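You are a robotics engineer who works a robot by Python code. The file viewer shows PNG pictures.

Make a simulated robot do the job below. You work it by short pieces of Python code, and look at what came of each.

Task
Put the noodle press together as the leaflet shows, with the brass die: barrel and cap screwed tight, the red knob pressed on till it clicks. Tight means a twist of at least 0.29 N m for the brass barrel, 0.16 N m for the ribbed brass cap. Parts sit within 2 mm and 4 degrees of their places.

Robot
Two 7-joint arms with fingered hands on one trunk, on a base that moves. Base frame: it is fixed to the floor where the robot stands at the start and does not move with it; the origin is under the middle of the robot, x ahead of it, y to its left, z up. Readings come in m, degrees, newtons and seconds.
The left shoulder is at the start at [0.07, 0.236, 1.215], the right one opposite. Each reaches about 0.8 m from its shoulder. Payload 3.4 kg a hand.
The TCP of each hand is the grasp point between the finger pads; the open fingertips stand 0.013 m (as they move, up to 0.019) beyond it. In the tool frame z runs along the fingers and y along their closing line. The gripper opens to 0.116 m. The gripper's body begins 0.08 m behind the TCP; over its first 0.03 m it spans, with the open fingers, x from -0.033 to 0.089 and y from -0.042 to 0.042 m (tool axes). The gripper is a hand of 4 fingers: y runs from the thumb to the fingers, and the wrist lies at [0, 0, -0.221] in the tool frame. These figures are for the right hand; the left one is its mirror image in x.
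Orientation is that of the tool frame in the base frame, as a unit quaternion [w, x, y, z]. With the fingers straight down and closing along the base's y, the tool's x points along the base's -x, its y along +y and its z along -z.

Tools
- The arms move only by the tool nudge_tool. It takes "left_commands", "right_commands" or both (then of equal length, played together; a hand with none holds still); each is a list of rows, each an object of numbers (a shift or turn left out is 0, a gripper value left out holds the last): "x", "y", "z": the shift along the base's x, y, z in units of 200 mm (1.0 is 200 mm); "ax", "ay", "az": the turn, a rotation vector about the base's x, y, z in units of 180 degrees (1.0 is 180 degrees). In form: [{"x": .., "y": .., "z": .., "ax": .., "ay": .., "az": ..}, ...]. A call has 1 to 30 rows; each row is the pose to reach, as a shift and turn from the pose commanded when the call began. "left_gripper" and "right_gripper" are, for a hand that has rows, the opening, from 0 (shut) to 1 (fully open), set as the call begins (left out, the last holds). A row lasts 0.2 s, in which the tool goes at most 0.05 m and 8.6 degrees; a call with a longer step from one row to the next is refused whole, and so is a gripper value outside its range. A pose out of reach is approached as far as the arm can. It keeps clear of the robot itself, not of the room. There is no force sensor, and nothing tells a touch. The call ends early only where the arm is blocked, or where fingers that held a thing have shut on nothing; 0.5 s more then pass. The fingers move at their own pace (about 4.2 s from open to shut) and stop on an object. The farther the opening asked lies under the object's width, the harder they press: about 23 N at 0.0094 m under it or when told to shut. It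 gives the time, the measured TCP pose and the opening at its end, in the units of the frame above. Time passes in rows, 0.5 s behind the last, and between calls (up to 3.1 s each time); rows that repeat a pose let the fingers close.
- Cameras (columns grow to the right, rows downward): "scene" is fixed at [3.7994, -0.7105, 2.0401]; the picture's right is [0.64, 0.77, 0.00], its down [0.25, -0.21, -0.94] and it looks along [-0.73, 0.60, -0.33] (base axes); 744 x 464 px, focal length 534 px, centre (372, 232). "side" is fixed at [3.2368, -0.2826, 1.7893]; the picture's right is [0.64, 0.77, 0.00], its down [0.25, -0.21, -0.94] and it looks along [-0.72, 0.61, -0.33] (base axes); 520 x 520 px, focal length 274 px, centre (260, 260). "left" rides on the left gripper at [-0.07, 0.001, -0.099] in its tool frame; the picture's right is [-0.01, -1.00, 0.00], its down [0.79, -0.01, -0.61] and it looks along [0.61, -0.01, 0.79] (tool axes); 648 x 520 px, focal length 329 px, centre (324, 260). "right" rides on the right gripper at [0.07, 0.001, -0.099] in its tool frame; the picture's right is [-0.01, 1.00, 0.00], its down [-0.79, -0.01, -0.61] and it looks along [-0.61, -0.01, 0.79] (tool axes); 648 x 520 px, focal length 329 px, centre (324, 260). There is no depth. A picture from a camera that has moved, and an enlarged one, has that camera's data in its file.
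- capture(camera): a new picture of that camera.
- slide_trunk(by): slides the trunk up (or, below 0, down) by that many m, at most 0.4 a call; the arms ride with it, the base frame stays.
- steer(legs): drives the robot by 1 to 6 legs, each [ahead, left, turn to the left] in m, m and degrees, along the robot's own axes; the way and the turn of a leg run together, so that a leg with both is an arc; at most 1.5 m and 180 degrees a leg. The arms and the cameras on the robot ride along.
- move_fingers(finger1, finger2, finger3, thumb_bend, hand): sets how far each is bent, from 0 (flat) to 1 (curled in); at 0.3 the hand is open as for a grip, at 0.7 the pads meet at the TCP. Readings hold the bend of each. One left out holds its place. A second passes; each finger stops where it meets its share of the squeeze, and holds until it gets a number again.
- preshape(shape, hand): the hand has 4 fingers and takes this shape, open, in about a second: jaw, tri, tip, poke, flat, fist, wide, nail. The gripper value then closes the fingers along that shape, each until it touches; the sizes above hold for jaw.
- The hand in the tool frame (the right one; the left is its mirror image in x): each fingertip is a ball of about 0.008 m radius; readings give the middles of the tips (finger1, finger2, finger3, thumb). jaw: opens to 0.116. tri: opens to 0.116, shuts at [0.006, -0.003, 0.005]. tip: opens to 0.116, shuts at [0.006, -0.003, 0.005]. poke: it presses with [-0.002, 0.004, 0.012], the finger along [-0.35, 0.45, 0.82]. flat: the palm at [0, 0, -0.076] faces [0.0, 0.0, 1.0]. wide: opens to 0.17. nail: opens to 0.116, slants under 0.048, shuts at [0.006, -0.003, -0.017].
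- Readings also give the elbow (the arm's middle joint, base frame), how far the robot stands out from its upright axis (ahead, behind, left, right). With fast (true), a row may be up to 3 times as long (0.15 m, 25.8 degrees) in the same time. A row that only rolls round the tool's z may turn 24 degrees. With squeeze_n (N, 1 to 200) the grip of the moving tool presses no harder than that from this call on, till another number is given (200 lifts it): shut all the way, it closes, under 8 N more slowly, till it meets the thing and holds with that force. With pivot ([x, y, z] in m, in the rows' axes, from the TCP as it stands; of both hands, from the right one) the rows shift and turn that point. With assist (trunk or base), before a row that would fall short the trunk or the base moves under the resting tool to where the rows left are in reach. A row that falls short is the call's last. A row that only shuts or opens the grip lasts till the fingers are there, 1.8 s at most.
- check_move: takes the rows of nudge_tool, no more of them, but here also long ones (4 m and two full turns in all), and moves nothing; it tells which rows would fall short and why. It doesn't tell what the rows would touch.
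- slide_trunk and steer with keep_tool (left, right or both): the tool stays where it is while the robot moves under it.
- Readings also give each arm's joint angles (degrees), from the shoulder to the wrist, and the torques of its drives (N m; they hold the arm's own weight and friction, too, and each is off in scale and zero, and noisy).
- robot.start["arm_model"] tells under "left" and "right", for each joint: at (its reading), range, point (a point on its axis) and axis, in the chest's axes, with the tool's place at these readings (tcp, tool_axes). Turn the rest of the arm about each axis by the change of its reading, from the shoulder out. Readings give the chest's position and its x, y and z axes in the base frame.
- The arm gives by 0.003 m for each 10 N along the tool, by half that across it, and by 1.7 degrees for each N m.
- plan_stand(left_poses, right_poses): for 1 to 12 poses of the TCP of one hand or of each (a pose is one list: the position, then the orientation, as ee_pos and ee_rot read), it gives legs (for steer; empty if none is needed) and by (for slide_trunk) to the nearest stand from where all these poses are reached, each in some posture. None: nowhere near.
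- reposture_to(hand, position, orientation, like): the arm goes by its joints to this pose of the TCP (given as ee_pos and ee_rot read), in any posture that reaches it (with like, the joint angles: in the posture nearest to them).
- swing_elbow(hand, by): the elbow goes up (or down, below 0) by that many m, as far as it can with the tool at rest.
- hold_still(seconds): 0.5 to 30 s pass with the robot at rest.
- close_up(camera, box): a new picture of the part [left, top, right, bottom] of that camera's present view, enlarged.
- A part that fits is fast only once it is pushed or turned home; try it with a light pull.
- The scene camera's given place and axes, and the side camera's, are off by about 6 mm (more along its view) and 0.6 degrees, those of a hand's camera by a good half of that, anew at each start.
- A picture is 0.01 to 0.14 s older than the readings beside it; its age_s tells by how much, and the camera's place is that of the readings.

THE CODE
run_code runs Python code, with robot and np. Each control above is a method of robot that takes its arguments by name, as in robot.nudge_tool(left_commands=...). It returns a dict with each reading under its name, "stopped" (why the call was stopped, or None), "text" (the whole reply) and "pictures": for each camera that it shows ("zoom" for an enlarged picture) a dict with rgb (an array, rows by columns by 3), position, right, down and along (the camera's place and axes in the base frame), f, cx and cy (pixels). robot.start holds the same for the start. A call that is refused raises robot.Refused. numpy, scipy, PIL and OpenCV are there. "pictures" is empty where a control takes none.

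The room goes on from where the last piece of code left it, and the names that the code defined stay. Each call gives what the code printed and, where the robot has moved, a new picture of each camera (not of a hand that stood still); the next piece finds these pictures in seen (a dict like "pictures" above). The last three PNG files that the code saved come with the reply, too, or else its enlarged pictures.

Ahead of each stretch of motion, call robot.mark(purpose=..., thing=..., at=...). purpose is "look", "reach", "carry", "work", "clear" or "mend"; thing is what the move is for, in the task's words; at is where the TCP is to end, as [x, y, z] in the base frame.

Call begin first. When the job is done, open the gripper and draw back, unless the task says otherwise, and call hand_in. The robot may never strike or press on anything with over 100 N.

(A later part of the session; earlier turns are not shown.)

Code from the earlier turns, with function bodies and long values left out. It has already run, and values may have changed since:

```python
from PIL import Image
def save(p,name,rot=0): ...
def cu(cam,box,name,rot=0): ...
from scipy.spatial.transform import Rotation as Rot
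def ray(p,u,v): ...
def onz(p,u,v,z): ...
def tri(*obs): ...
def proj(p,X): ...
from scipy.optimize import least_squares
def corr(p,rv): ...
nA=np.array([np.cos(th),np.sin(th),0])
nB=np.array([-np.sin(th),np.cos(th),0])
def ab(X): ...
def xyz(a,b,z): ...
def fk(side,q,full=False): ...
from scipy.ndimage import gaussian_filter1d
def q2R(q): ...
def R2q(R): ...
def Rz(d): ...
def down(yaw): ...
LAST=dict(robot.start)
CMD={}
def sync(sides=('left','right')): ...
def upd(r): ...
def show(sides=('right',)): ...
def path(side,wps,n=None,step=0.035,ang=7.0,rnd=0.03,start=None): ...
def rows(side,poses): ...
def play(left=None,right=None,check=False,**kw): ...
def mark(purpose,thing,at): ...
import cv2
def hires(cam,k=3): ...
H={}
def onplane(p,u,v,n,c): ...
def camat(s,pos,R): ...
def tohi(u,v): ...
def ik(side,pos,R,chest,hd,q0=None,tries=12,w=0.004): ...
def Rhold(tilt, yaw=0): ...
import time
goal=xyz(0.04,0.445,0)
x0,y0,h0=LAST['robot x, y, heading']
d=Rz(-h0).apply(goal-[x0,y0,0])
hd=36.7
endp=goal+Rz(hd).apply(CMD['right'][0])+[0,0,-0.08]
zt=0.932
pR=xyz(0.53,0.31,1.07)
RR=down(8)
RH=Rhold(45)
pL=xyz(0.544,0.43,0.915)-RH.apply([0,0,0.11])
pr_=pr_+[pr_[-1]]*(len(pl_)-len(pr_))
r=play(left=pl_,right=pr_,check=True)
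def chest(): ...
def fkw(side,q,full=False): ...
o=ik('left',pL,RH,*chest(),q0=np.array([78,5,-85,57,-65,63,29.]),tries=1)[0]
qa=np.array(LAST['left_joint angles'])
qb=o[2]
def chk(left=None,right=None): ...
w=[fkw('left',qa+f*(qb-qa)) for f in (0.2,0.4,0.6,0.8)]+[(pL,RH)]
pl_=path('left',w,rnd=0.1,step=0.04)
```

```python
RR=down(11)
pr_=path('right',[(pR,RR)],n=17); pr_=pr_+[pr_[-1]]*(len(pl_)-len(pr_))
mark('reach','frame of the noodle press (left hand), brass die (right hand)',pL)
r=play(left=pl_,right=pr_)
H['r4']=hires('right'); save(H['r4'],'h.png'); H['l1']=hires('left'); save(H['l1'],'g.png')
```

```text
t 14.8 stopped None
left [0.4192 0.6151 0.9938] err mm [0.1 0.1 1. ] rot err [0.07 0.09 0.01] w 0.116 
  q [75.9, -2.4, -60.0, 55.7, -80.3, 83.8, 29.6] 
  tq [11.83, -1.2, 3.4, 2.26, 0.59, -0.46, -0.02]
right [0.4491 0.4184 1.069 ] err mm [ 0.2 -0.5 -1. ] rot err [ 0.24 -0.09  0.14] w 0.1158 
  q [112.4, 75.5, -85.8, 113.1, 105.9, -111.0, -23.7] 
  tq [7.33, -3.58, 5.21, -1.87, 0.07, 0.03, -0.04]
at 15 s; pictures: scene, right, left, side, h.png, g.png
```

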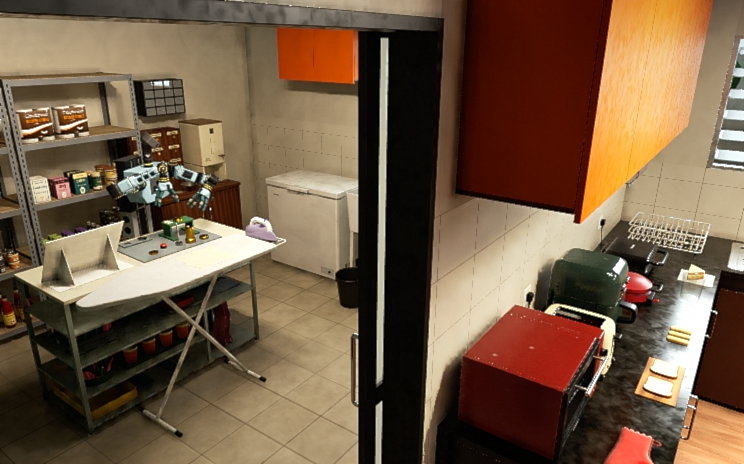

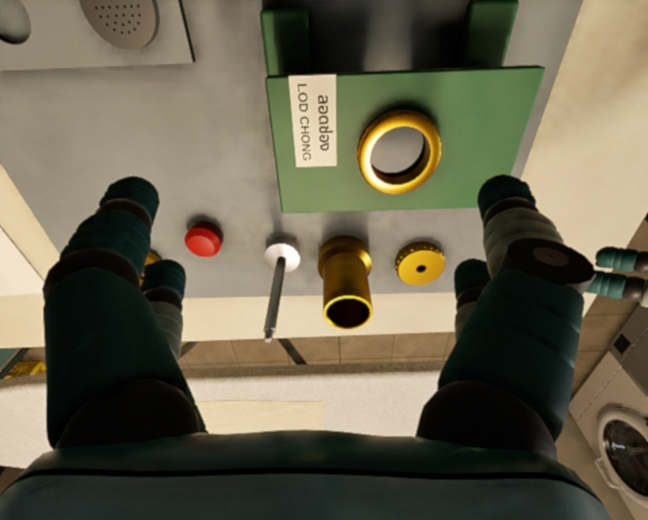

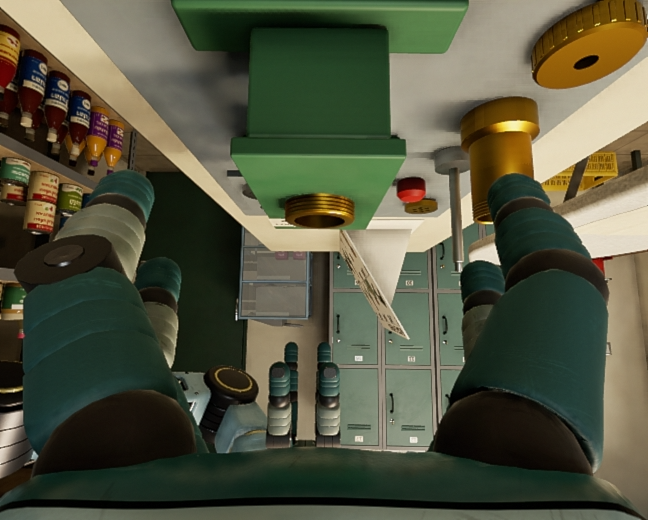

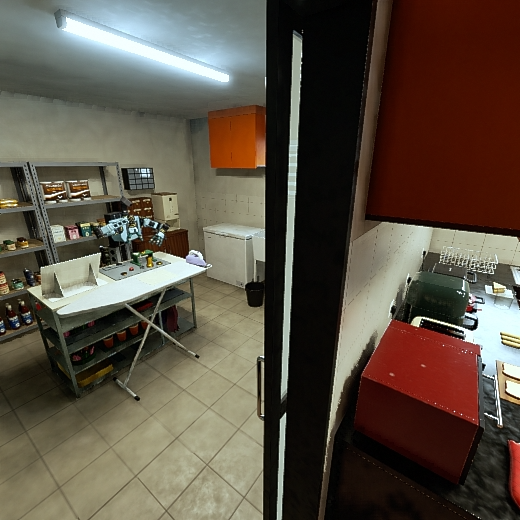

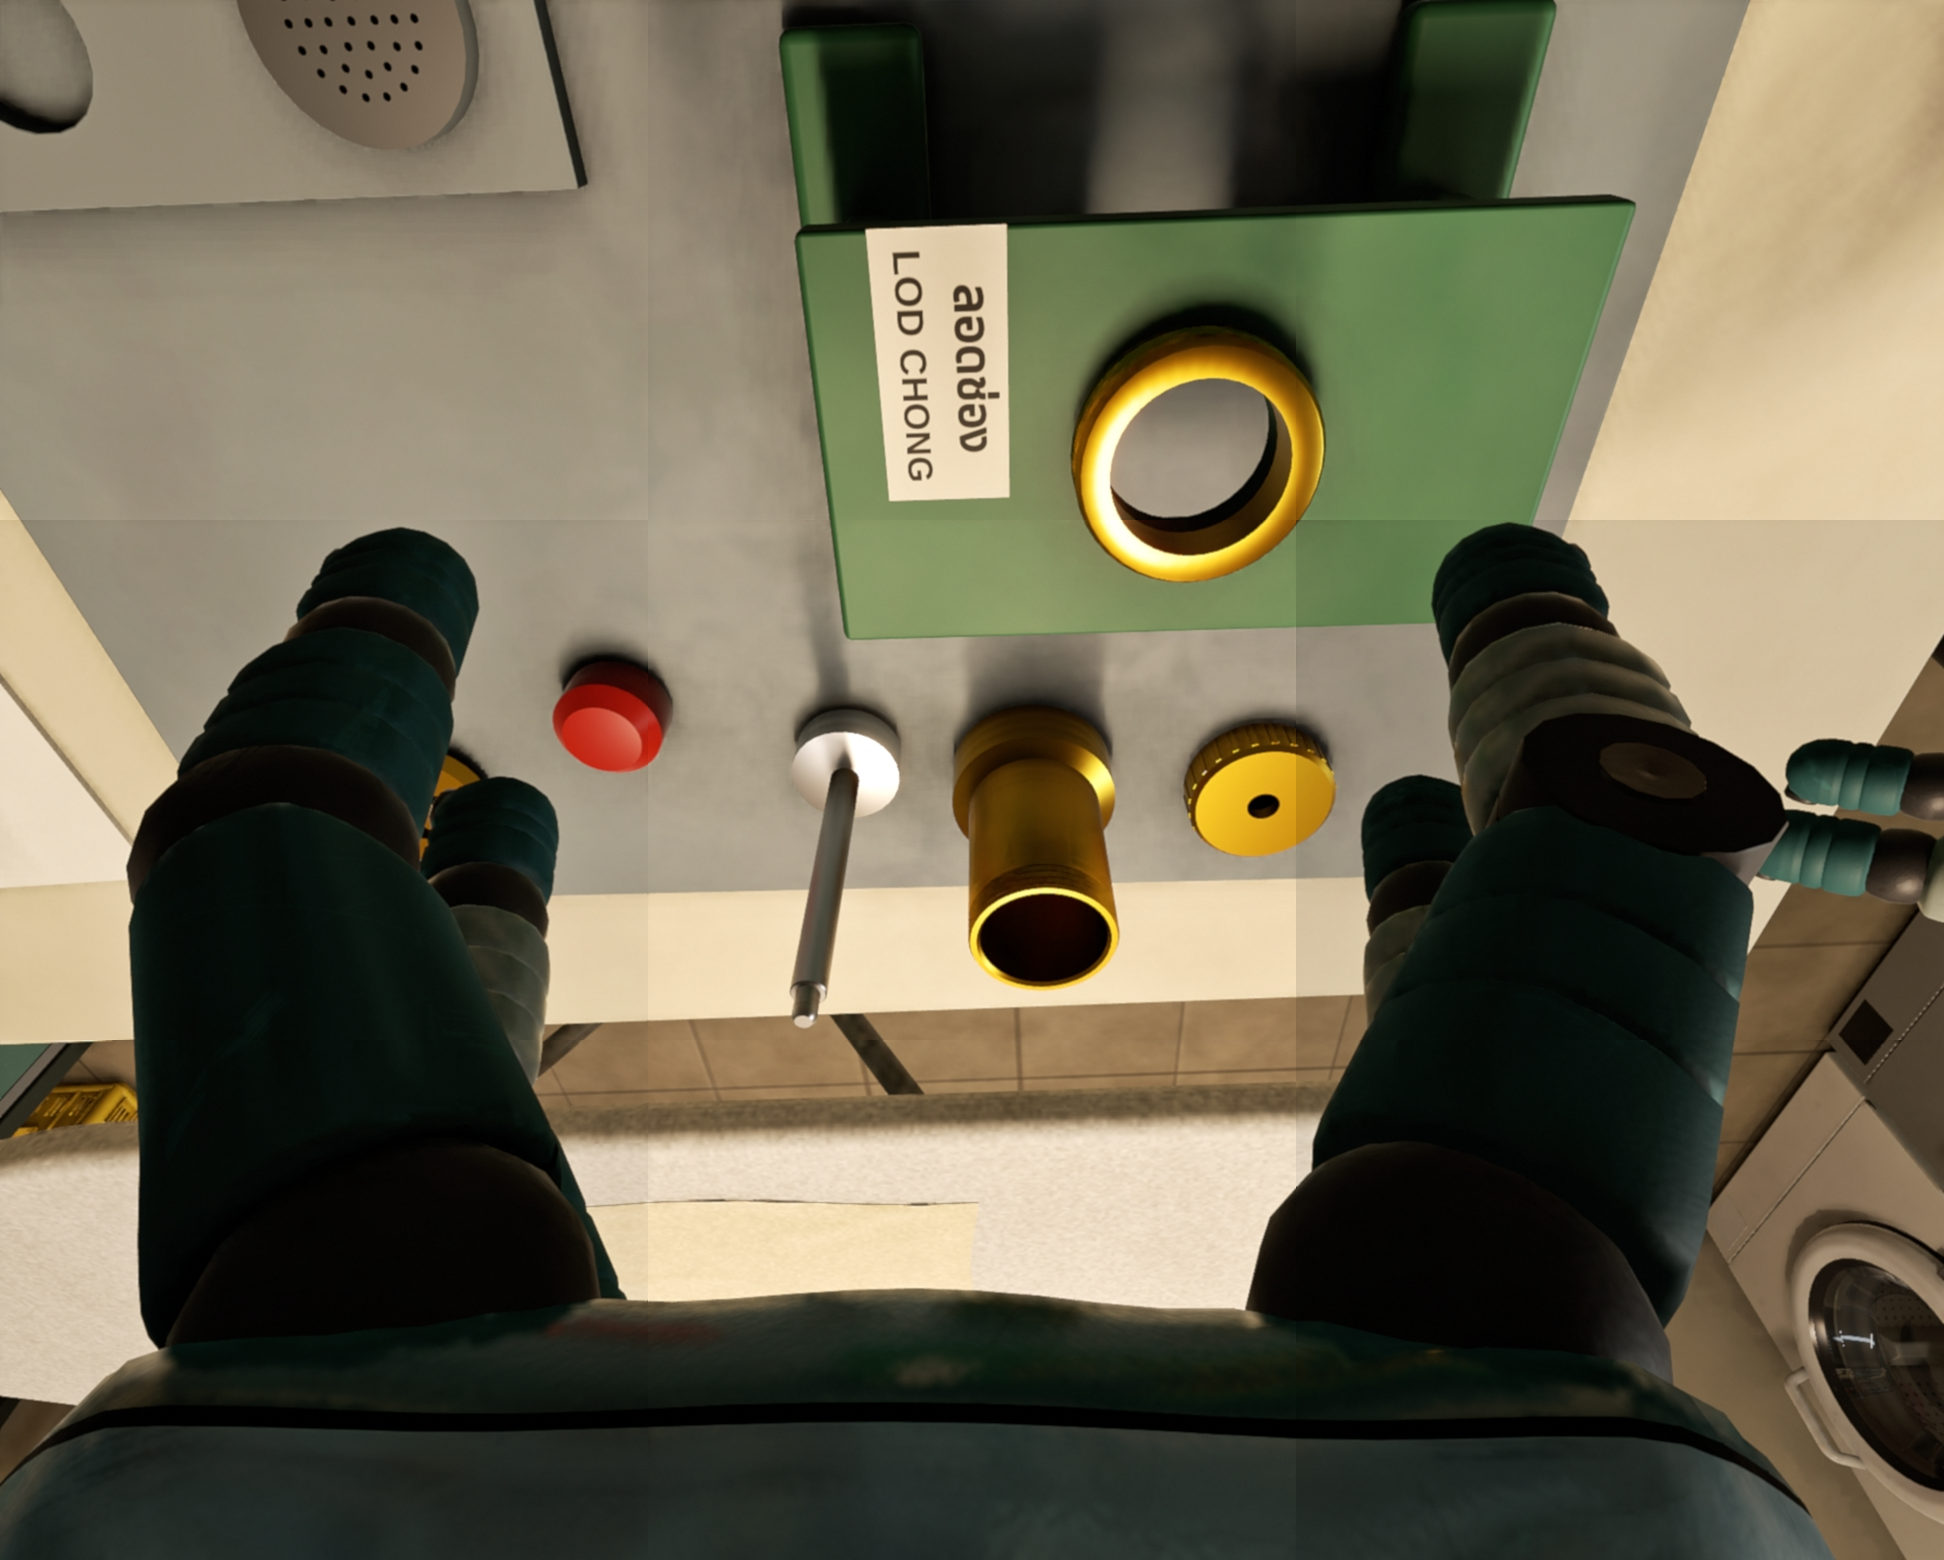

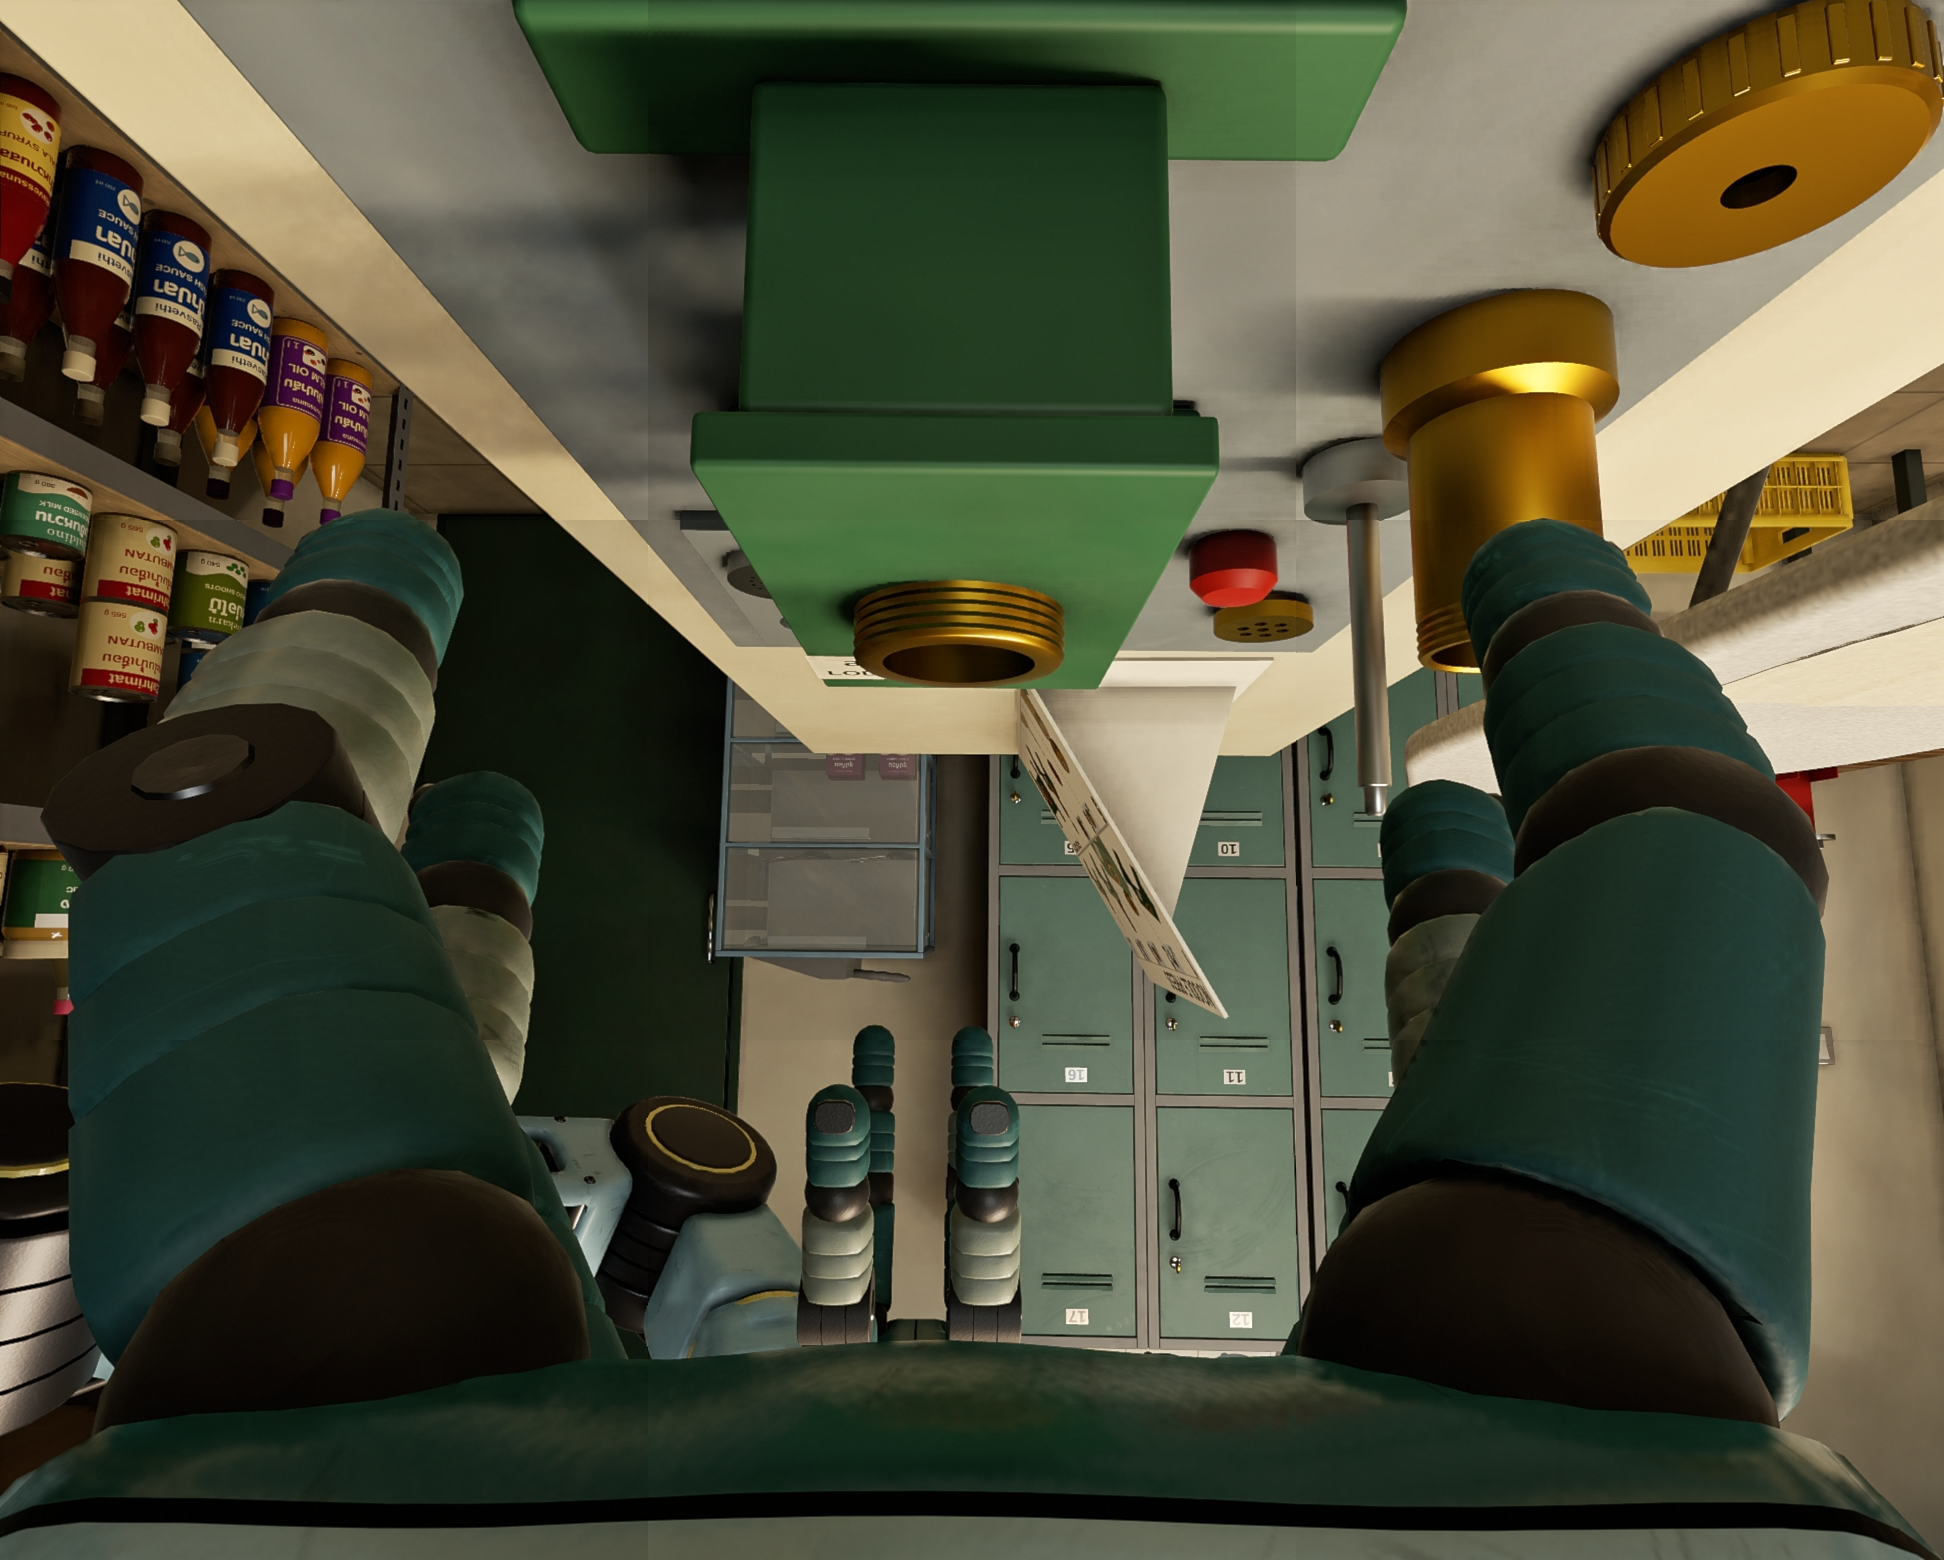

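```python
from scipy.ndimage import map_coordinates, gaussian_filter
def circ(c,r,n=None,t=None):
    t=np.linspace(0,2*np.pi,180,endpoint=False) if t is None else t
    e1,e2=nA,nB
    if n is not None:
        n=np.asarray(n)/np.linalg.norm(n); e1=nA-n*(nA@n); e1/=np.linalg.norm(e1); e2=np.cross(n,e1)
    return np.asarray(c)+r*(np.cos(t)[:,None]*e1+np.sin(t)[:,None]*e2)
def cdist(p,c,r,uv,n=None):
    U=proj(p,circ(c,r,n,np.linspace(0,2*np.pi,360,endpoint=False))); uv=np.asarray(uv,float)
    i=np.argmin(((uv[:,None]-U[None])**2).sum(-1),1); T=U[(i+1)%360]-U[i-1]; T/=np.linalg.norm(T,axis=1)[:,None]
    d=uv-U[i]; return d[:,0]*T[:,1]-d[:,1]*T[:,0]
def edges(p,c,r,w=6,rng=(0,360),n=None,thr=4,stepd=4):
    t=np.radians(np.arange(rng[0],rng[1],stepd)); U=proj(p,circ(c,r,n,t)); T=proj(p,circ(c,r,n,t+1e-3))-U; T/=np.linalg.norm(T,axis=1)[:,None]; N=np.c_[T[:,1],-T[:,0]]
    if 'sm' not in p: p['sm']=gaussian_filter(np.asarray(p['rgb']).astype(np.float32),(0.8,0.8,0))
    s=np.arange(-w,w+.01,0.25); out=[]
    for u,nn in zip(U,N):
        xy=u+s[:,None]*nn
        if xy.min()<1 or xy[:,0].max()>p['sm'].shape[1]-2 or xy[:,1].max()>p['sm'].shape[0]-2: continue
        v=np.stack([map_coordinates(p['sm'][...,k],[xy[:,1]-0.5,xy[:,0]-0.5],order=1) for k in range(3)],1)
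        g=np.linalg.norm(gaussian_filter1d(v,2,axis=0,order=1),axis=1)*4; i=np.argmax(g)
        if g[i]>thr and 2<i<len(s)-3: out.append(xy[i])
    return np.array(out)
def fitc(p,c,r,ws=(8,4,3),fixr=False,**kw):
    c=np.array(c,float)
    for w in ws:
        uv=edges(p,c,r,w,**kw)
        s=least_squares(lambda x:cdist(p,c+[x[0]/1e3,x[1]/1e3,0],r+(0 if fixr else x[2]/1e3),uv),np.zeros(3),loss='cauchy',f_scale=0.7,diff_step=None,x_scale=1.0)
        c=c+[s.x[0]/1e3,s.x[1]/1e3,0]; r=r+(0 if fixr else s.x[2]/1e3)
    ok=np.abs(s.fun)<1.2
    return c,r,uv[ok],(int(ok.sum()),len(ok),round(float(s.fun[ok].std()),2))
def seed(p,pix,z):
    X=np.array([onz(p,u,v,z) for u,v in pix]); A=np.c_[2*X[:,:2],np.ones(len(X))]; k=np.linalg.lstsq(A,(X[:,:2]**2).sum(1),rcond=None)[0]
    return np.array([k[0],k[1],z]),np.sqrt(k[2]+k[0]**2+k[1]**2)
CO={}; C0={}
def addc(name,view,pix,z,**kw):
    c,r=seed(H[view],pix,z); c,r,uv,st=fitc(H[view],c,r,**kw); CO[(name,view)]=uv; C0.setdefault(name,np.r_[c,r]); print(name,view,ab(c),round(r,4),st)
addc('col_in','r4',[(1110,470),(1215,378),(1292,455),(1190,555)],0.944,ws=(5,3,3))
addc('col_in','l1',[(883,663),(958,646),(1035,664),(958,682)],0.944,ws=(3,2,2))
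addc('caphole','r4',[(1247,807),(1264,794),(1279,805),(1262,818)],0.85,ws=(4,3))
addc('caphole','l1',[(1720,196),(1765,166),(1797,177),(1750,207)],0.85,ws=(5,3))
addc('bar_in','r4',[(978,940),(1044,894),(1111,938),(1044,984)],0.93,ws=(3,2))
addc('die','r0',[(1204,915),(1247,884),(1290,912),(1247,945)],0.845,ws=(4,3))
addc('knobtop','r4',[(563,730),(600,708),(641,738),(605,764)],0.858,ws=(4,3),thr=2)
addc('pist','r4',[(792,772),(845,731),(900,775),(870,812)],0.85,ws=(4,3),thr=2)
PO={('L1','r0'):(1772,619),('L2','r0'):(1848,606),('L3','r0'):(1810,720),('L4','r0'):(1741,730),
('L1','r3'):(11,514),('L2','r3'):(103,521),('L3','r3'):(191,641),('L4','r3'):(112,636),
('L1','r4'):(866,229),('L2','r4'):(1007,224),('L3','r4'):(1009,497),('L4','r4'):(889,501),
('caphole','r0'):(1835,835),('caphole','r3'):(597,757),('tip','r4'):(803,1021),('tip','l1'):(1377,813),('die','l1'):(1262,628),('die','r0'):(1247,915),
('rackNL','r0'):(1480,421),('rackNL','l1'):(680,530)}
def camfix(p,side,m,d):
    pe,Re=p['ee']; Rm=Rot.from_rotvec(Re.apply(np.radians(m[3:6]))); Rd=Rot.from_rotvec(np.radians(d[3:6]))
    q={k:p[k] for k in p}; q['position']=pe+Rd.apply(np.array(p['position'])+Re.apply(m[:3]/1e3)-pe)+d[:3]/1e3
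    for k in('right','down','along'): q[k]=(Rd*Rm).apply(np.array(p[k]))
    return q
def BA(verbose=True):
    global MOUNT,HC,F,DV
    views=sorted({v for _,v in list(PO)+list(CO)}); names=sorted({n for n,_ in list(PO)+list(CO)}); x0=[np.zeros(12+6*len(views))]; idx={}; k=len(x0[0]); base={}
    for n in names:
        base[n]=C0[n] if n in C0 else tri(*[(H[v],*uv) for (m,v),uv in PO.items() if m==n])[0]
        idx[n]=slice(k,k+len(base[n])); k+=len(base[n])
    def unpack(x):
        M={'r':x[:6],'l':x[6:12]}; D={v:x[12+6*i:18+6*i] for i,v in enumerate(views)}
        return M,D,{v:camfix(H[v],v[0],M[v[0]],D[v]) for v in views},{n:base[n]+x[idx[n]]/1e3 for n in names}
    def f(x):
        M,D,Cm,F=unpack(x); out=[x[:12]/np.tile([2.5,2.5,2.5,.3,.3,.3],2)]+[D[v]/np.array([.7,.7,.7,.12,.12,.12]) for v in views]
        for (n,v),uv in PO.items(): out.append((proj(Cm[v],F[n][:3])-uv)/1.2)
        for (n,v),uv in CO.items(): u=uv[::max(1,len(uv)//20)]; out.append(cdist(Cm[v],F[n][:3],F[n][3],u)/0.5*np.sqrt(5/len(u)))
        return np.concatenate(out)
    s=least_squares(f,np.zeros(k),max_nfev=12); MOUNT,DV,HC,F=unpack(s.x); sd=np.sqrt(np.diag(np.linalg.pinv(s.jac.T@s.jac+1e-4*np.eye(k))))
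    print('cost',round(s.cost,1),'mount r',MOUNT['r'].round(2),sd[:6].round(2),'\n mount l',MOUNT['l'].round(2),sd[6:12].round(2))
    if verbose:
        for n in names: print(n,ab(F[n][:3]),F[n][3:],sd[idx[n]].round(1))
        for v in views: print(v,DV[v].round(2))
BA()
```

```text
col_in r4 [0.5443 0.3606 0.944 ] 0.0208 (90, 90, 0.18)
col_in l1 [0.5409 0.3592 0.944 ] 0.0211 (90, 90, 0.12)
caphole r4 [0.7229 0.4229 0.85  ] 0.0064 (90, 90, 0.1)
caphole l1 [0.7194 0.4276 0.85  ] 0.0067 (90, 90, 0.14)
bar_in r4 [0.7149 0.3267 0.93  ] 0.0233 (89, 89, 0.2)
die r0 [0.7178 0.067  0.845 ] 0.0283 (90, 90, 0.16)
knobtop r4 [0.6733 0.1615 0.858 ] 0.0149 (90, 90, 0.35)
pist r4 [0.7003 0.2513 0.85  ] 0.0217 (77, 85, 0.25)
cost 10.9 mount r [ 1.89  2.27 -1.47  0.22  0.06  0.  ] [1.8  1.89 1.9  0.12 0.15 0.13] 
 mount l [ 1.4  -2.17  1.31 -0.08 -0.03  0.13] [1.95 1.89 1.89 0.19 0.18 0.19]
L1 [0.4925 0.2889 0.9314] [] [1.9 2.  2. ]
L2 [0.4927 0.3189 0.9313] [] [1.9 2.  2. ]
L3 [0.5524 0.3185 0.9318] [] [2. 2. 2.]
L4 [0.5522 0.2887 0.9318] [] [2. 2. 2.]
bar_in [0.7362 0.33   0.9095] [0.0254] [70.  20.6 68.1  6.7]
caphole [0.7216 0.4247 0.8498] [0.0067] [2.4 2.1 2.2 0.1]
col_in [0.5425 0.3624 0.9453] [0.0207] [1.9 1.9 1.9 0.1]
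die [0.7153 0.0681 0.8455] [0.0282] [2.6 2.3 2.5 0.2]
knobtop [0.6608 0.1707 0.8753] [0.0141] [59.5 24.6 76.5  3.7]
pist [0.709  0.2504 0.8375] [0.0227] [61.3  2.6 78.8  5.4]
rackNL [0.4132 0.1971 0.8408] [] [2.  2.1 2.1]
tip [0.7009 0.2518 0.973 ] [] [2.4 2.2 2.1]
l1 [ 0.2  -0.11  0.    0.01 -0.   -0.03]
r0 [-0.13  0.02  0.01  0.02 -0.01  0.01]
r3 [-0.38 -0.4   0.19 -0.05  0.   -0.07]
r4 [ 0.31  0.49 -0.2   0.   -0.01  0.04]
at 15 s; pictures: none, as the robot has not moved
```

```python
pe,Re=H['r4']['ee']; tips=pe+Re.apply(H['r4']['tips'])
print(proj(HC['l1'],tips).round(1)); print(proj(HC['l1'],tips-[0,0,0.008]).round(1))
L=HC['l1']
for nm,uv,z in(('plate nl top',(692,470),0.931),('plate fl top',(1219,474),0.931),('leg n bottom',(752,84),0.844),('leg f bottom',(1165,86),0.844)): print(nm,ab(onz(L,*uv,z)))
print('plate bottom',ab(onplane(L,692,413,nB,0.451)),'leg top',ab(onplane(L,740,410,nB,0.444)),ab(onplane(L,1172,412,nB,0.444)))
print('leg r3',ab(onplane(HC['r3'],552,440,nA,0.5)),ab(onplane(HC['r3'],512,455,nA,0.5)),ab(onplane(HC['r3'],476,526,nA,0.5)))
print('mat edge',[ab(onz(L,1410,578,z))[0].round(4) for z in(.830,.833,.836)],[ab(onz(HC['r4'],1250,879,z))[0].round(4) for z in(.830,.833,.836)])
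print('mat edge',[ab(onz(L,180,0,z))[0].round(4) for z in(.830,.833,.836)],[ab(onz(HC['r3'],400,91,z))[0].round(4) for z in(.830,.833,.836)])
z=cu('left',[250,330,358,416],'t'); im=np.ascontiguousarray(z['rgb']).astype(np.uint8); z['ee']=H['l1']['ee']; zc=camfix(z,'l',MOUNT['l'],DV['l1'])
for t in tips:
    u=proj(zc,t); rr=0.008*zc['f']/((t-zc['position'])@zc['along']); cv2.circle(im,(int(u[0]),int(u[1])),int(rr),(255,0,0),1)
Image.fromarray(im).save('t.png')
```

```text
[[ 833.8 1129.4]
 [ 985.3 1126.2]
 [ 972.4 1049.7]
 [ 870.5 1051.3]]
[[ 834.7 1095.5]
 [ 985.5 1092.4]
 [ 972.5 1028. ]
 [ 871.  1029.5]]
plate nl top [0.4934 0.4503 0.931 ]
plate fl top [0.5919 0.4506 0.931 ]
leg n bottom [0.4998 0.4437 0.844 ]
leg f bottom [0.5847 0.4442 0.844 ]
plate bottom [0.493 0.451 0.92 ] leg top [0.5003 0.444  0.9156] [0.5848 0.444  0.9152]
leg r3 [0.5    0.4525 0.8539] [0.5    0.4397 0.8661] [0.5    0.4387 0.9112]
mat edge [np.float64(0.7831), np.float64(0.7792), np.float64(0.7753)] [np.float64(0.7817), np.float64(0.7789), np.float64(0.776)]
mat edge [np.float64(0.3838), np.float64(0.3865), np.float64(0.3891)] [np.float64(0.3846), np.float64(0.3835), np.float64(0.3824)]
at 15 s; pictures: t.png
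```

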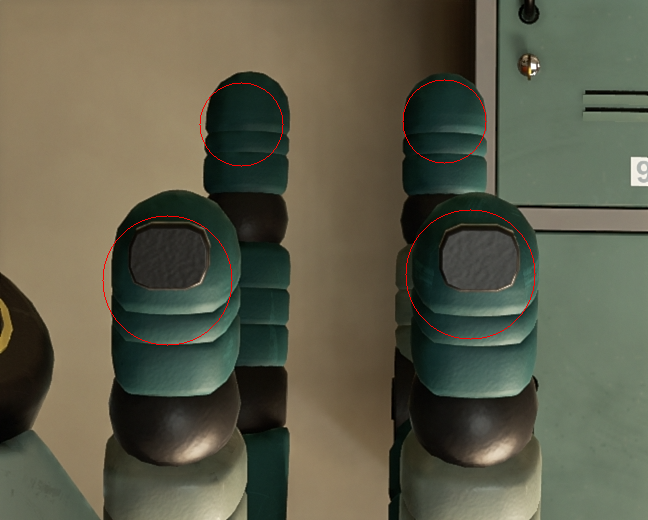

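```python
H['l1t']=z
TN={'r':np.array([[.019,.066,.0052],[-.019,.066,.0052],[-.019,-.066,.0052],[.019,-.066,.0052]])}; TN['l']=TN['r']*[-1,1,1]
def sphere_outline(p,c,r):
    d=c-p['position']; D=np.linalg.norm(d); n=d/D
    return proj(p,circ(c-n*r*r/D,r*np.sqrt(1-r*r/D/D),n))
tiles=[]
for v in('r4','l1'):
    im=(255*(H[v]['rgb']/255.)**0.6).astype(np.uint8).copy(); pe,Re=H[v]['ee']; c=camfix(H[v],v[0],MOUNT[v[0]],np.zeros(6))
    print(v,Re.inv().apply(H[v]['position']-pe))
    for t in pe+Re.apply(TN[v[0]]): cv2.polylines(im,[(sphere_outline(c,t,0.008)*8).astype(np.int32)],True,(255,0,0),1,cv2.LINE_AA,3)
    tiles.append(np.hstack([im[490:930,240:600],im[490:930,1330:1690]]))
Image.fromarray(np.hstack(tiles)).save('t.png')
for v in('r0','r1','r2','r3','r4','l0','l1'):
    pe,Re=H[v]['ee']; print(v,Re.inv().apply(H[v]['position']-pe),Re.inv().apply(H[v]['along']))
```

```text
r4 [ 0.0699 -0.001  -0.0993]
l1 [-0.0711  0.0007 -0.0982]
r0 [ 0.0697  0.0015 -0.0989] [-0.6057 -0.005   0.7956]
r1 [ 0.0702  0.0011 -0.1   ] [-0.6062 -0.0055  0.7953]
r2 [ 0.0703  0.0005 -0.0998] [-0.6084 -0.002   0.7937]
r3 [ 0.0689 -0.0019 -0.1003] [-0.6084 -0.0016  0.7936]
r4 [ 0.0699 -0.001  -0.0993] [-0.6072 -0.0054  0.7945]
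l0 [-0.0698  0.0006 -0.0975] [ 0.6072 -0.0059  0.7944]
l1 [-0.0711  0.0007 -0.0982] [ 0.6056 -0.005   0.7958]
at 15 s; pictures: t.png
```

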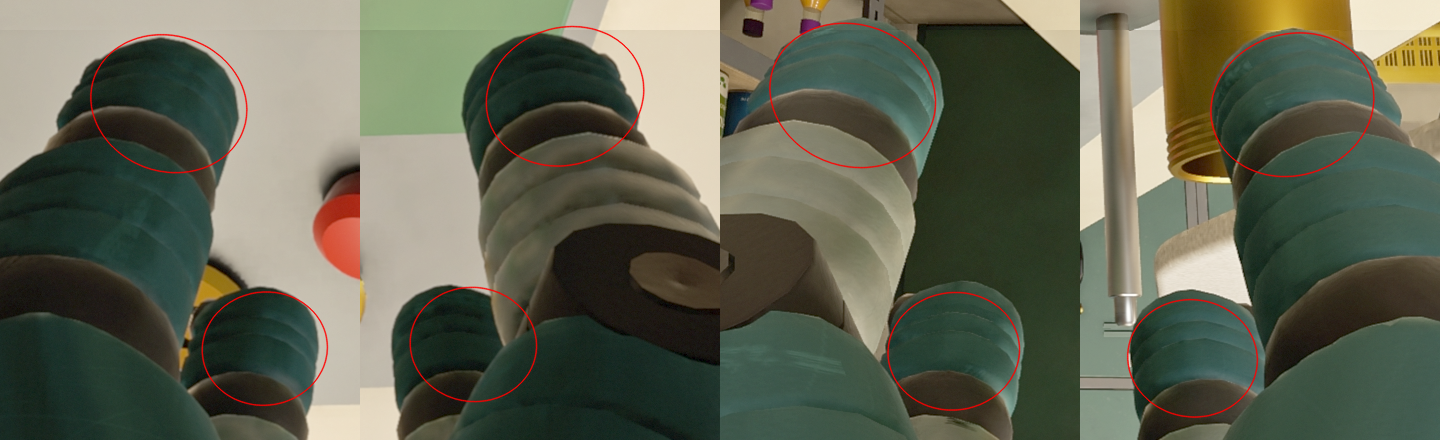

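```python
def camR(p): 
    M=np.c_[p['right'],p['down'],p['along']]; U,_,Vt=np.linalg.svd(M); return Rot.from_matrix(U@Vt)
GIV={}
for s in 'rl':
    vs=[v for v in H if v[0]==s and not v.endswith('t')]
    GIV[s]=(np.array([0.07 if s=='r' else -0.07,0.001,-0.099]),Rot.concatenate([H[v]['ee'][1].inv()*camR(H[v]) for v in vs]).mean())
def tcp_from_cam(p,s):
    R=camR(p)*GIV[s][1].inv(); return np.array(p['position'])-R.apply(GIV[s][0]),R
def mkcam(p,s,pe,Re,m):
    Rc=(Re*Rot.from_rotvec(np.radians(m[3:6]))*GIV[s][1]).as_matrix(); q=dict(p)
    q.update(position=pe+Re.apply(GIV[s][0]+m[:3]/1e3),right=Rc[:,0],down=Rc[:,1],along=Rc[:,2],tcp=(pe,Re)); return q
SIL={'r':[(523,1433),(775,1362),(777,558),(528,479)],'l':[(509,463),(771,543),(780,1381),(518,1461)]}
zt=H['l1t']; XT=[('l1','r4',(np.array([[176.5,258],[475,261],[446,116.5],[247.5,115.5]])-[zt['cx'],zt['cy']])/zt['f']*987+[972,780])]
ZP={'bar_in':0.93,'knobtop':0.86,'pist':0.85}
def BA(verbose=True,sc=0.7,se=0.9):
    global MOUNT,HC,F,DV
    views=sorted({v for _,v in list(PO)+list(CO)}); names=sorted({n for n,_ in list(PO)+list(CO)}); idx={}; k=14+6*len(views); base={}
    T0={v:tcp_from_cam(H[v],v[0]) for v in views}
    E={v:np.r_[(H[v]['ee'][0]-T0[v][0])*1e3,np.degrees((H[v]['ee'][1]*T0[v][1].inv()).as_rotvec())] for v in views}
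    for n in names:
        base[n]=C0[n] if n in C0 else tri(*[(H[v],*uv) for (m,v),uv in PO.items() if m==n])[0]
        idx[n]=slice(k,k+len(base[n])); k+=len(base[n])
    def unpack(x):
        M={'r':x[:6],'l':x[6:12]}; D={v:x[14+6*i:20+6*i] for i,v in enumerate(views)}
        return M,D,{v:mkcam(H[v],v[0],T0[v][0]+D[v][:3]/1e3,Rot.from_rotvec(np.radians(D[v][3:]))*T0[v][1],M[v[0]]) for v in views},{n:base[n]+x[idx[n]]/1e3 for n in names}
    def f(x):
        M,D,Cm,F=unpack(x); out=[x[:12]/np.tile([2.5,2.5,2.5,.3,.3,.3],2),x[12:14]/0.8]
        for v in views: out+=[D[v]/np.array([sc]*3+[.1]*3),(D[v]-E[v])/np.array([se]*3+[.12]*3)]
        tp={s:TN[s]+np.c_[np.zeros(4),np.sign(TN[s][:,1])*x[12]/1e3,np.ones(4)*x[13]/1e3] for s in 'rl'}
        for s in 'rl':
            c=mkcam(dict(f=987.,cx=972.,cy=780.),s,np.zeros(3),Rot.identity(),M[s])
            for t,(top,inn) in zip(tp[s],SIL[s]):
                o=sphere_outline(c,t,0.008); out.append(np.array([o[:,1].min()-top,(o[:,0].min() if inn>972 else o[:,0].max())-inn])/4)
        for cv_,hv,uv in XT:
            pe,Re=Cm[hv]['tcp']; out.append((proj(Cm[cv_],pe+Re.apply(tp[hv[0]]))-uv).ravel()/2)
        for (n,v),uv in PO.items(): out.append((proj(Cm[v],F[n][:3])-uv)/1.2)
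        for (n,v),uv in CO.items(): u=uv[::max(1,len(uv)//16)]; out.append(cdist(Cm[v],F[n][:3],F[n][3],u)/0.5*np.sqrt(5/len(u)))
        for n,zz in ZP.items(): out.append([(F[n][2]-zz)/0.005])
        return np.concatenate(out)
    s=least_squares(f,np.zeros(k),max_nfev=10); MOUNT,DV,HC,F=unpack(s.x); sd=np.sqrt(np.diag(np.linalg.pinv(s.jac.T@s.jac+1e-4*np.eye(k))))
    print('cost',round(s.cost,1),'mount r',MOUNT['r'].round(2),sd[:6].round(2),'\n mount l',MOUNT['l'].round(2),sd[6:12].round(2),'tip',s.x[12:14].round(2))
    if verbose:
        for n in names: print(n,ab(F[n][:3]),F[n][3:],sd[idx[n]].round(1))
        for v in views: print(v,DV[v].round(2),'ee',E[v].round(2))
t0=time.time(); BA(); print(time.time()-t0)
```

```text
cost 24.4 mount r [ 2.58  2.07 -3.15  0.3   0.08 -0.03] [0.39 0.38 0.87 0.09 0.12 0.09] 
 mount l [ 0.27 -1.97  0.81 -0.12  0.03  0.12] [0.45 0.47 0.86 0.15 0.13 0.12] tip [0.12 0.16]
L1 [0.4917 0.2887 0.932 ] [] [0.6 0.6 1. ]
L2 [0.492  0.3189 0.9318] [] [0.6 0.6 1. ]
L3 [0.5518 0.3185 0.9323] [] [0.6 0.6 1. ]
L4 [0.5516 0.2886 0.9324] [] [0.6 0.7 1. ]
bar_in [0.7147 0.3289 0.93  ] [0.0236] [5.2 1.7 5.  0.5]
caphole [0.7216 0.4251 0.8497] [0.0067] [0.9 0.8 1.  0.1]
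col_in [0.542  0.3626 0.9456] [0.0208] [0.5 0.6 0.7 0.1]
die [0.7153 0.0678 0.8461] [0.0282] [1.3 0.8 1.3 0.2]
knobtop [0.6716 0.1625 0.86  ] [0.0149] [4.  1.9 5.  0.3]
pist [0.6997 0.2525 0.85  ] [0.0219] [4.  0.9 5.  0.4]
rackNL [0.4124 0.1967 0.8413] [] [0.9 0.9 1. ]
tip [0.701  0.2517 0.9736] [] [1.  0.8 1. ]
l1 [-0.01 -0.05  0.74 -0.02 -0.02 -0.01] ee [-0.18 -0.28  1.42 -0.05 -0.04  0.02]
r0 [-0.2  -0.18  0.03  0.02 -0.03  0.02] ee [-0.11 -0.37  0.23  0.04 -0.11  0.05]
r3 [-0.84  0.71 -0.47 -0.06  0.02 -0.04] ee [-1.57  2.18 -1.7  -0.12  0.05 -0.09]
r4 [ 0.13  0.9  -0.43  0.    0.    0.04] ee [-0.58  2.12 -0.27  0.05  0.01  0.07]
1.9400999546051025
at 15 s; pictures: none, as the robot has not moved
```

```python
pHold=xyz(0.5422,0.4295,0.918)
pDie=F['die'][:3].copy()
pr_=path('right',[(xyz(0.69,0.09,0.975),RR),(np.r_[pDie[:2],0.895],RR)],rnd=0.08)
pl_=path('left',[(pHold,RH)],n=len(pr_))
c=chk(pl_,pr_); print(len(pr_),c, chk(right=pr_+[(np.r_[pDie[:2],0.85],RR)]))
if c.startswith('every'):
    mark('reach','brass die',np.r_[pDie[:2],0.852])
    r=play(left=pl_,right=pr_,right_gripper=0.56)
    print(LAST['right_fingertips'])
    H['r5']=hires('right'); H['l2']=hires('left')
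    cu('scene',[140,195,220,255],'s')
```

```text
13 every row is in reach every row is in reach
t 18.2 stopped None
left [0.432  0.5381 0.9169] err mm [-2.5 -0.1 -1.1] rot err [0.07 0.09 0.01] w 0.116 
  q [69.5, -11.7, -66.1, 50.4, -84.8, 73.6, 28.3] 
  tq [11.09, -3.08, 3.24, 2.7, 0.69, -0.39, -0.04]
right [0.6849 0.2235 0.8944] err mm [ 2.   0.1 -0.6] rot err [0.23 0.02 0.25] w 0.0643 
  q [91.7, 69.5, -96.9, 46.7, 94.2, -86.2, -87.5] 
  tq [9.15, -1.16, 4.15, -1.09, -0.03, 0.05, -0.09]
[[0.0192, 0.0406, 0.0041], [-0.0186, 0.0397, 0.004], [-0.0185, -0.0396, 0.0045], [0.0187, -0.0412, 0.0052]]
at 18 s; pictures: scene, right, left, side, s.png
```

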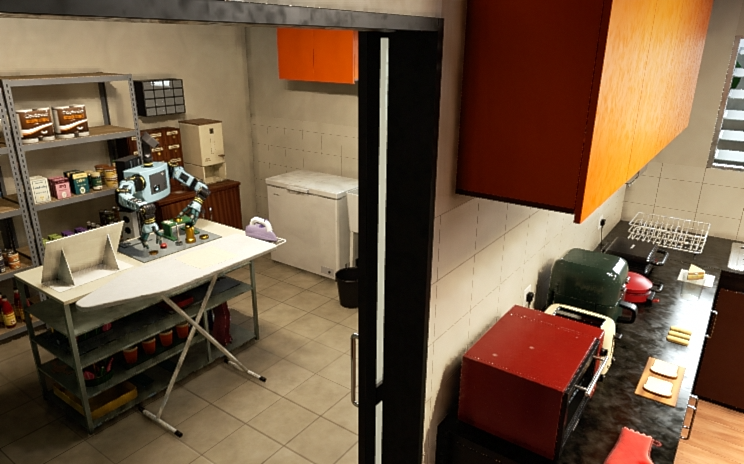

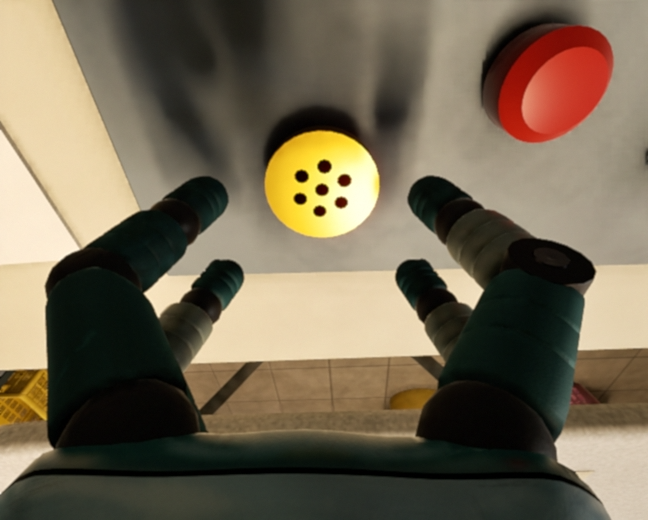

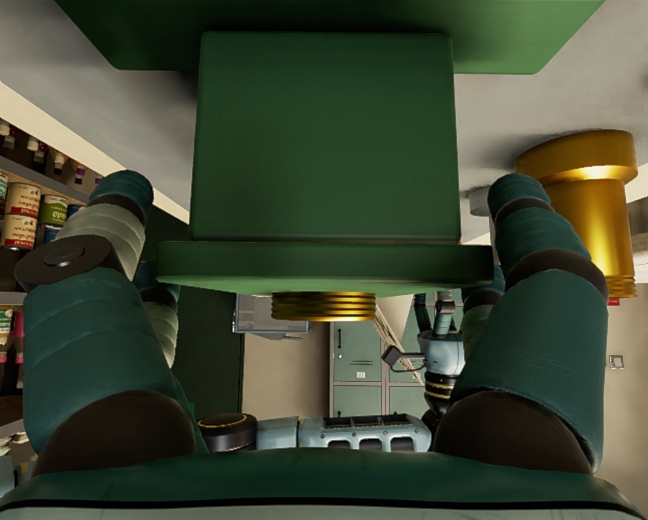

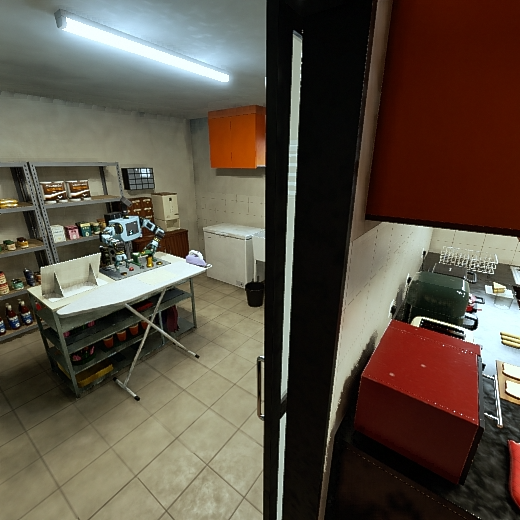

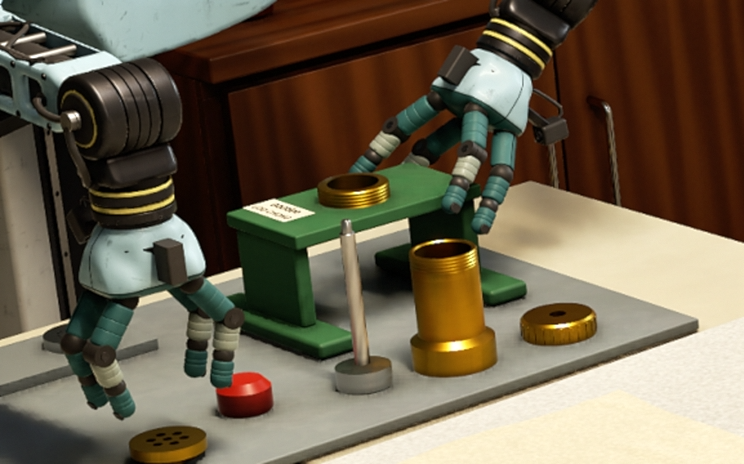

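```python
def cam(v):
    p=H[v]; s=v[0]; pc,Rc=tcp_from_cam(p,s); pe,Re=p['ee']
    return mkcam(p,s,0.6*pc+0.4*pe,Rot.from_rotvec(0.4*(Re*Rc.inv()).as_rotvec())*Rc,MOUNT[s])
def track(name,view,c=None,r=None,store=True,**kw):
    p=cam(view); c=F[name][:3] if c is None else c; r=F[name][3] if r is None else r
    c,r,uv,st=fitc(p,c,r,**kw); H[view]['sm']=p['sm']
    if store: CO[(name,view)]=uv; C0.setdefault(name,np.r_[c,r])
    print(name,view,ab(c),round(r,5),st); return c,r,uv
track('die','r5',ws=(12,5,3))
addc('knobtop','r5',[(522*3,104*3),(580*3,47*3),(606*3,70*3),(548*3,134*3)],0.86,ws=(8,4,3),thr=1.5)
ZP.pop('knobtop'); BA()
print('tcp',ab(HC['r5']['tcp'][0]),'cmd',ab(CMD['right'][0]),'left',ab(cam('l2')['tcp'][0]),ab(tcp_from_cam(H['l2'],'l')[0]))
print('mat edge',[ab(onz(HC['l1'],1410,578,z))[0].round(4) for z in(.830,.833,.836)],[ab(onz(HC['r4'],1250,879,z))[0].round(4) for z in(.830,.833,.836)],[ab(onz(HC['r5'],960,270*3,z))[0].round(4) for z in(.830,.833,.836)])
cu('scene',[130,230,180,270],'s')
Image.fromarray(H['r5']['rgb'][250:900,560:1400]).save('t.png')
```

```text
die r5 [0.7155 0.0688 0.8461] 0.02815 (90, 90, 0.27)
knobtop r5 [0.6748 0.1588 0.86  ] 0.0146 (87, 90, 0.3)
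cost 27.6 mount r [ 2.57  1.91 -3.21  0.27  0.07 -0.09] [0.34 0.34 0.84 0.08 0.09 0.07] 
 mount l [ 0.26 -1.91  0.62 -0.1   0.01  0.11] [0.45 0.43 0.82 0.12 0.12 0.12] tip [0.13 0.07]
L1 [0.4918 0.2891 0.9322] [] [0.5 0.5 1. ]
L2 [0.492  0.3192 0.932 ] [] [0.5 0.5 0.9]
L3 [0.5518 0.3189 0.9325] [] [0.5 0.5 1. ]
L4 [0.5517 0.289  0.9326] [] [0.5 0.5 1. ]
bar_in [0.7149 0.3294 0.93  ] [0.0236] [5.2 1.6 5.  0.5]
caphole [0.7214 0.4257 0.8501] [0.0067] [0.7 0.6 0.8 0.1]
col_in [0.542  0.363  0.9458] [0.0208] [0.4 0.5 0.7 0.1]
die [0.7154 0.0684 0.8462] [0.0282] [0.6 0.5 1.1 0.2]
knobtop [0.6729 0.1624 0.8585] [0.015] [0.6 0.6 1.  0.1]
pist [0.6999 0.2531 0.85  ] [0.0219] [4.  0.6 5.  0.4]
rackNL [0.4125 0.1971 0.8413] [] [0.6 0.8 0.9]
tip [0.701  0.2523 0.9737] [] [0.8 0.6 0.9]
l1 [-0.04  0.02  0.77 -0.02 -0.02 -0.  ] ee [-0.18 -0.28  1.42 -0.05 -0.04  0.02]
r0 [-0.04 -0.12 -0.06  0.02 -0.02  0.01] ee [-0.11 -0.37  0.23  0.04 -0.11  0.05]
r3 [-0.89  0.67 -0.47 -0.06  0.02 -0.05] ee [-1.57  2.18 -1.7  -0.12  0.05 -0.09]
r4 [ 0.11  1.21 -0.47  0.01 -0.    0.05] ee [-0.58  2.12 -0.27  0.05  0.01  0.07]
r5 [ 0.22 -0.45 -0.05  0.02 -0.01  0.07] ee [ 0.73 -0.15 -0.42  0.08  0.01  0.15]
tcp [0.7167 0.0673 0.8948] cmd [0.7153 0.0678 0.895 ] left [0.5408 0.429  0.9173] [0.5415 0.4284 0.9176]
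mat edge [np.float64(0.7839), np.float64(0.78), np.float64(0.7761)] [np.float64(0.782), np.float64(0.7791), np.float64(0.7763)] [np.float64(0.7796), np.float64(0.7772), np.float64(0.7748)]
at 18 s; pictures: s.png, t.png
```

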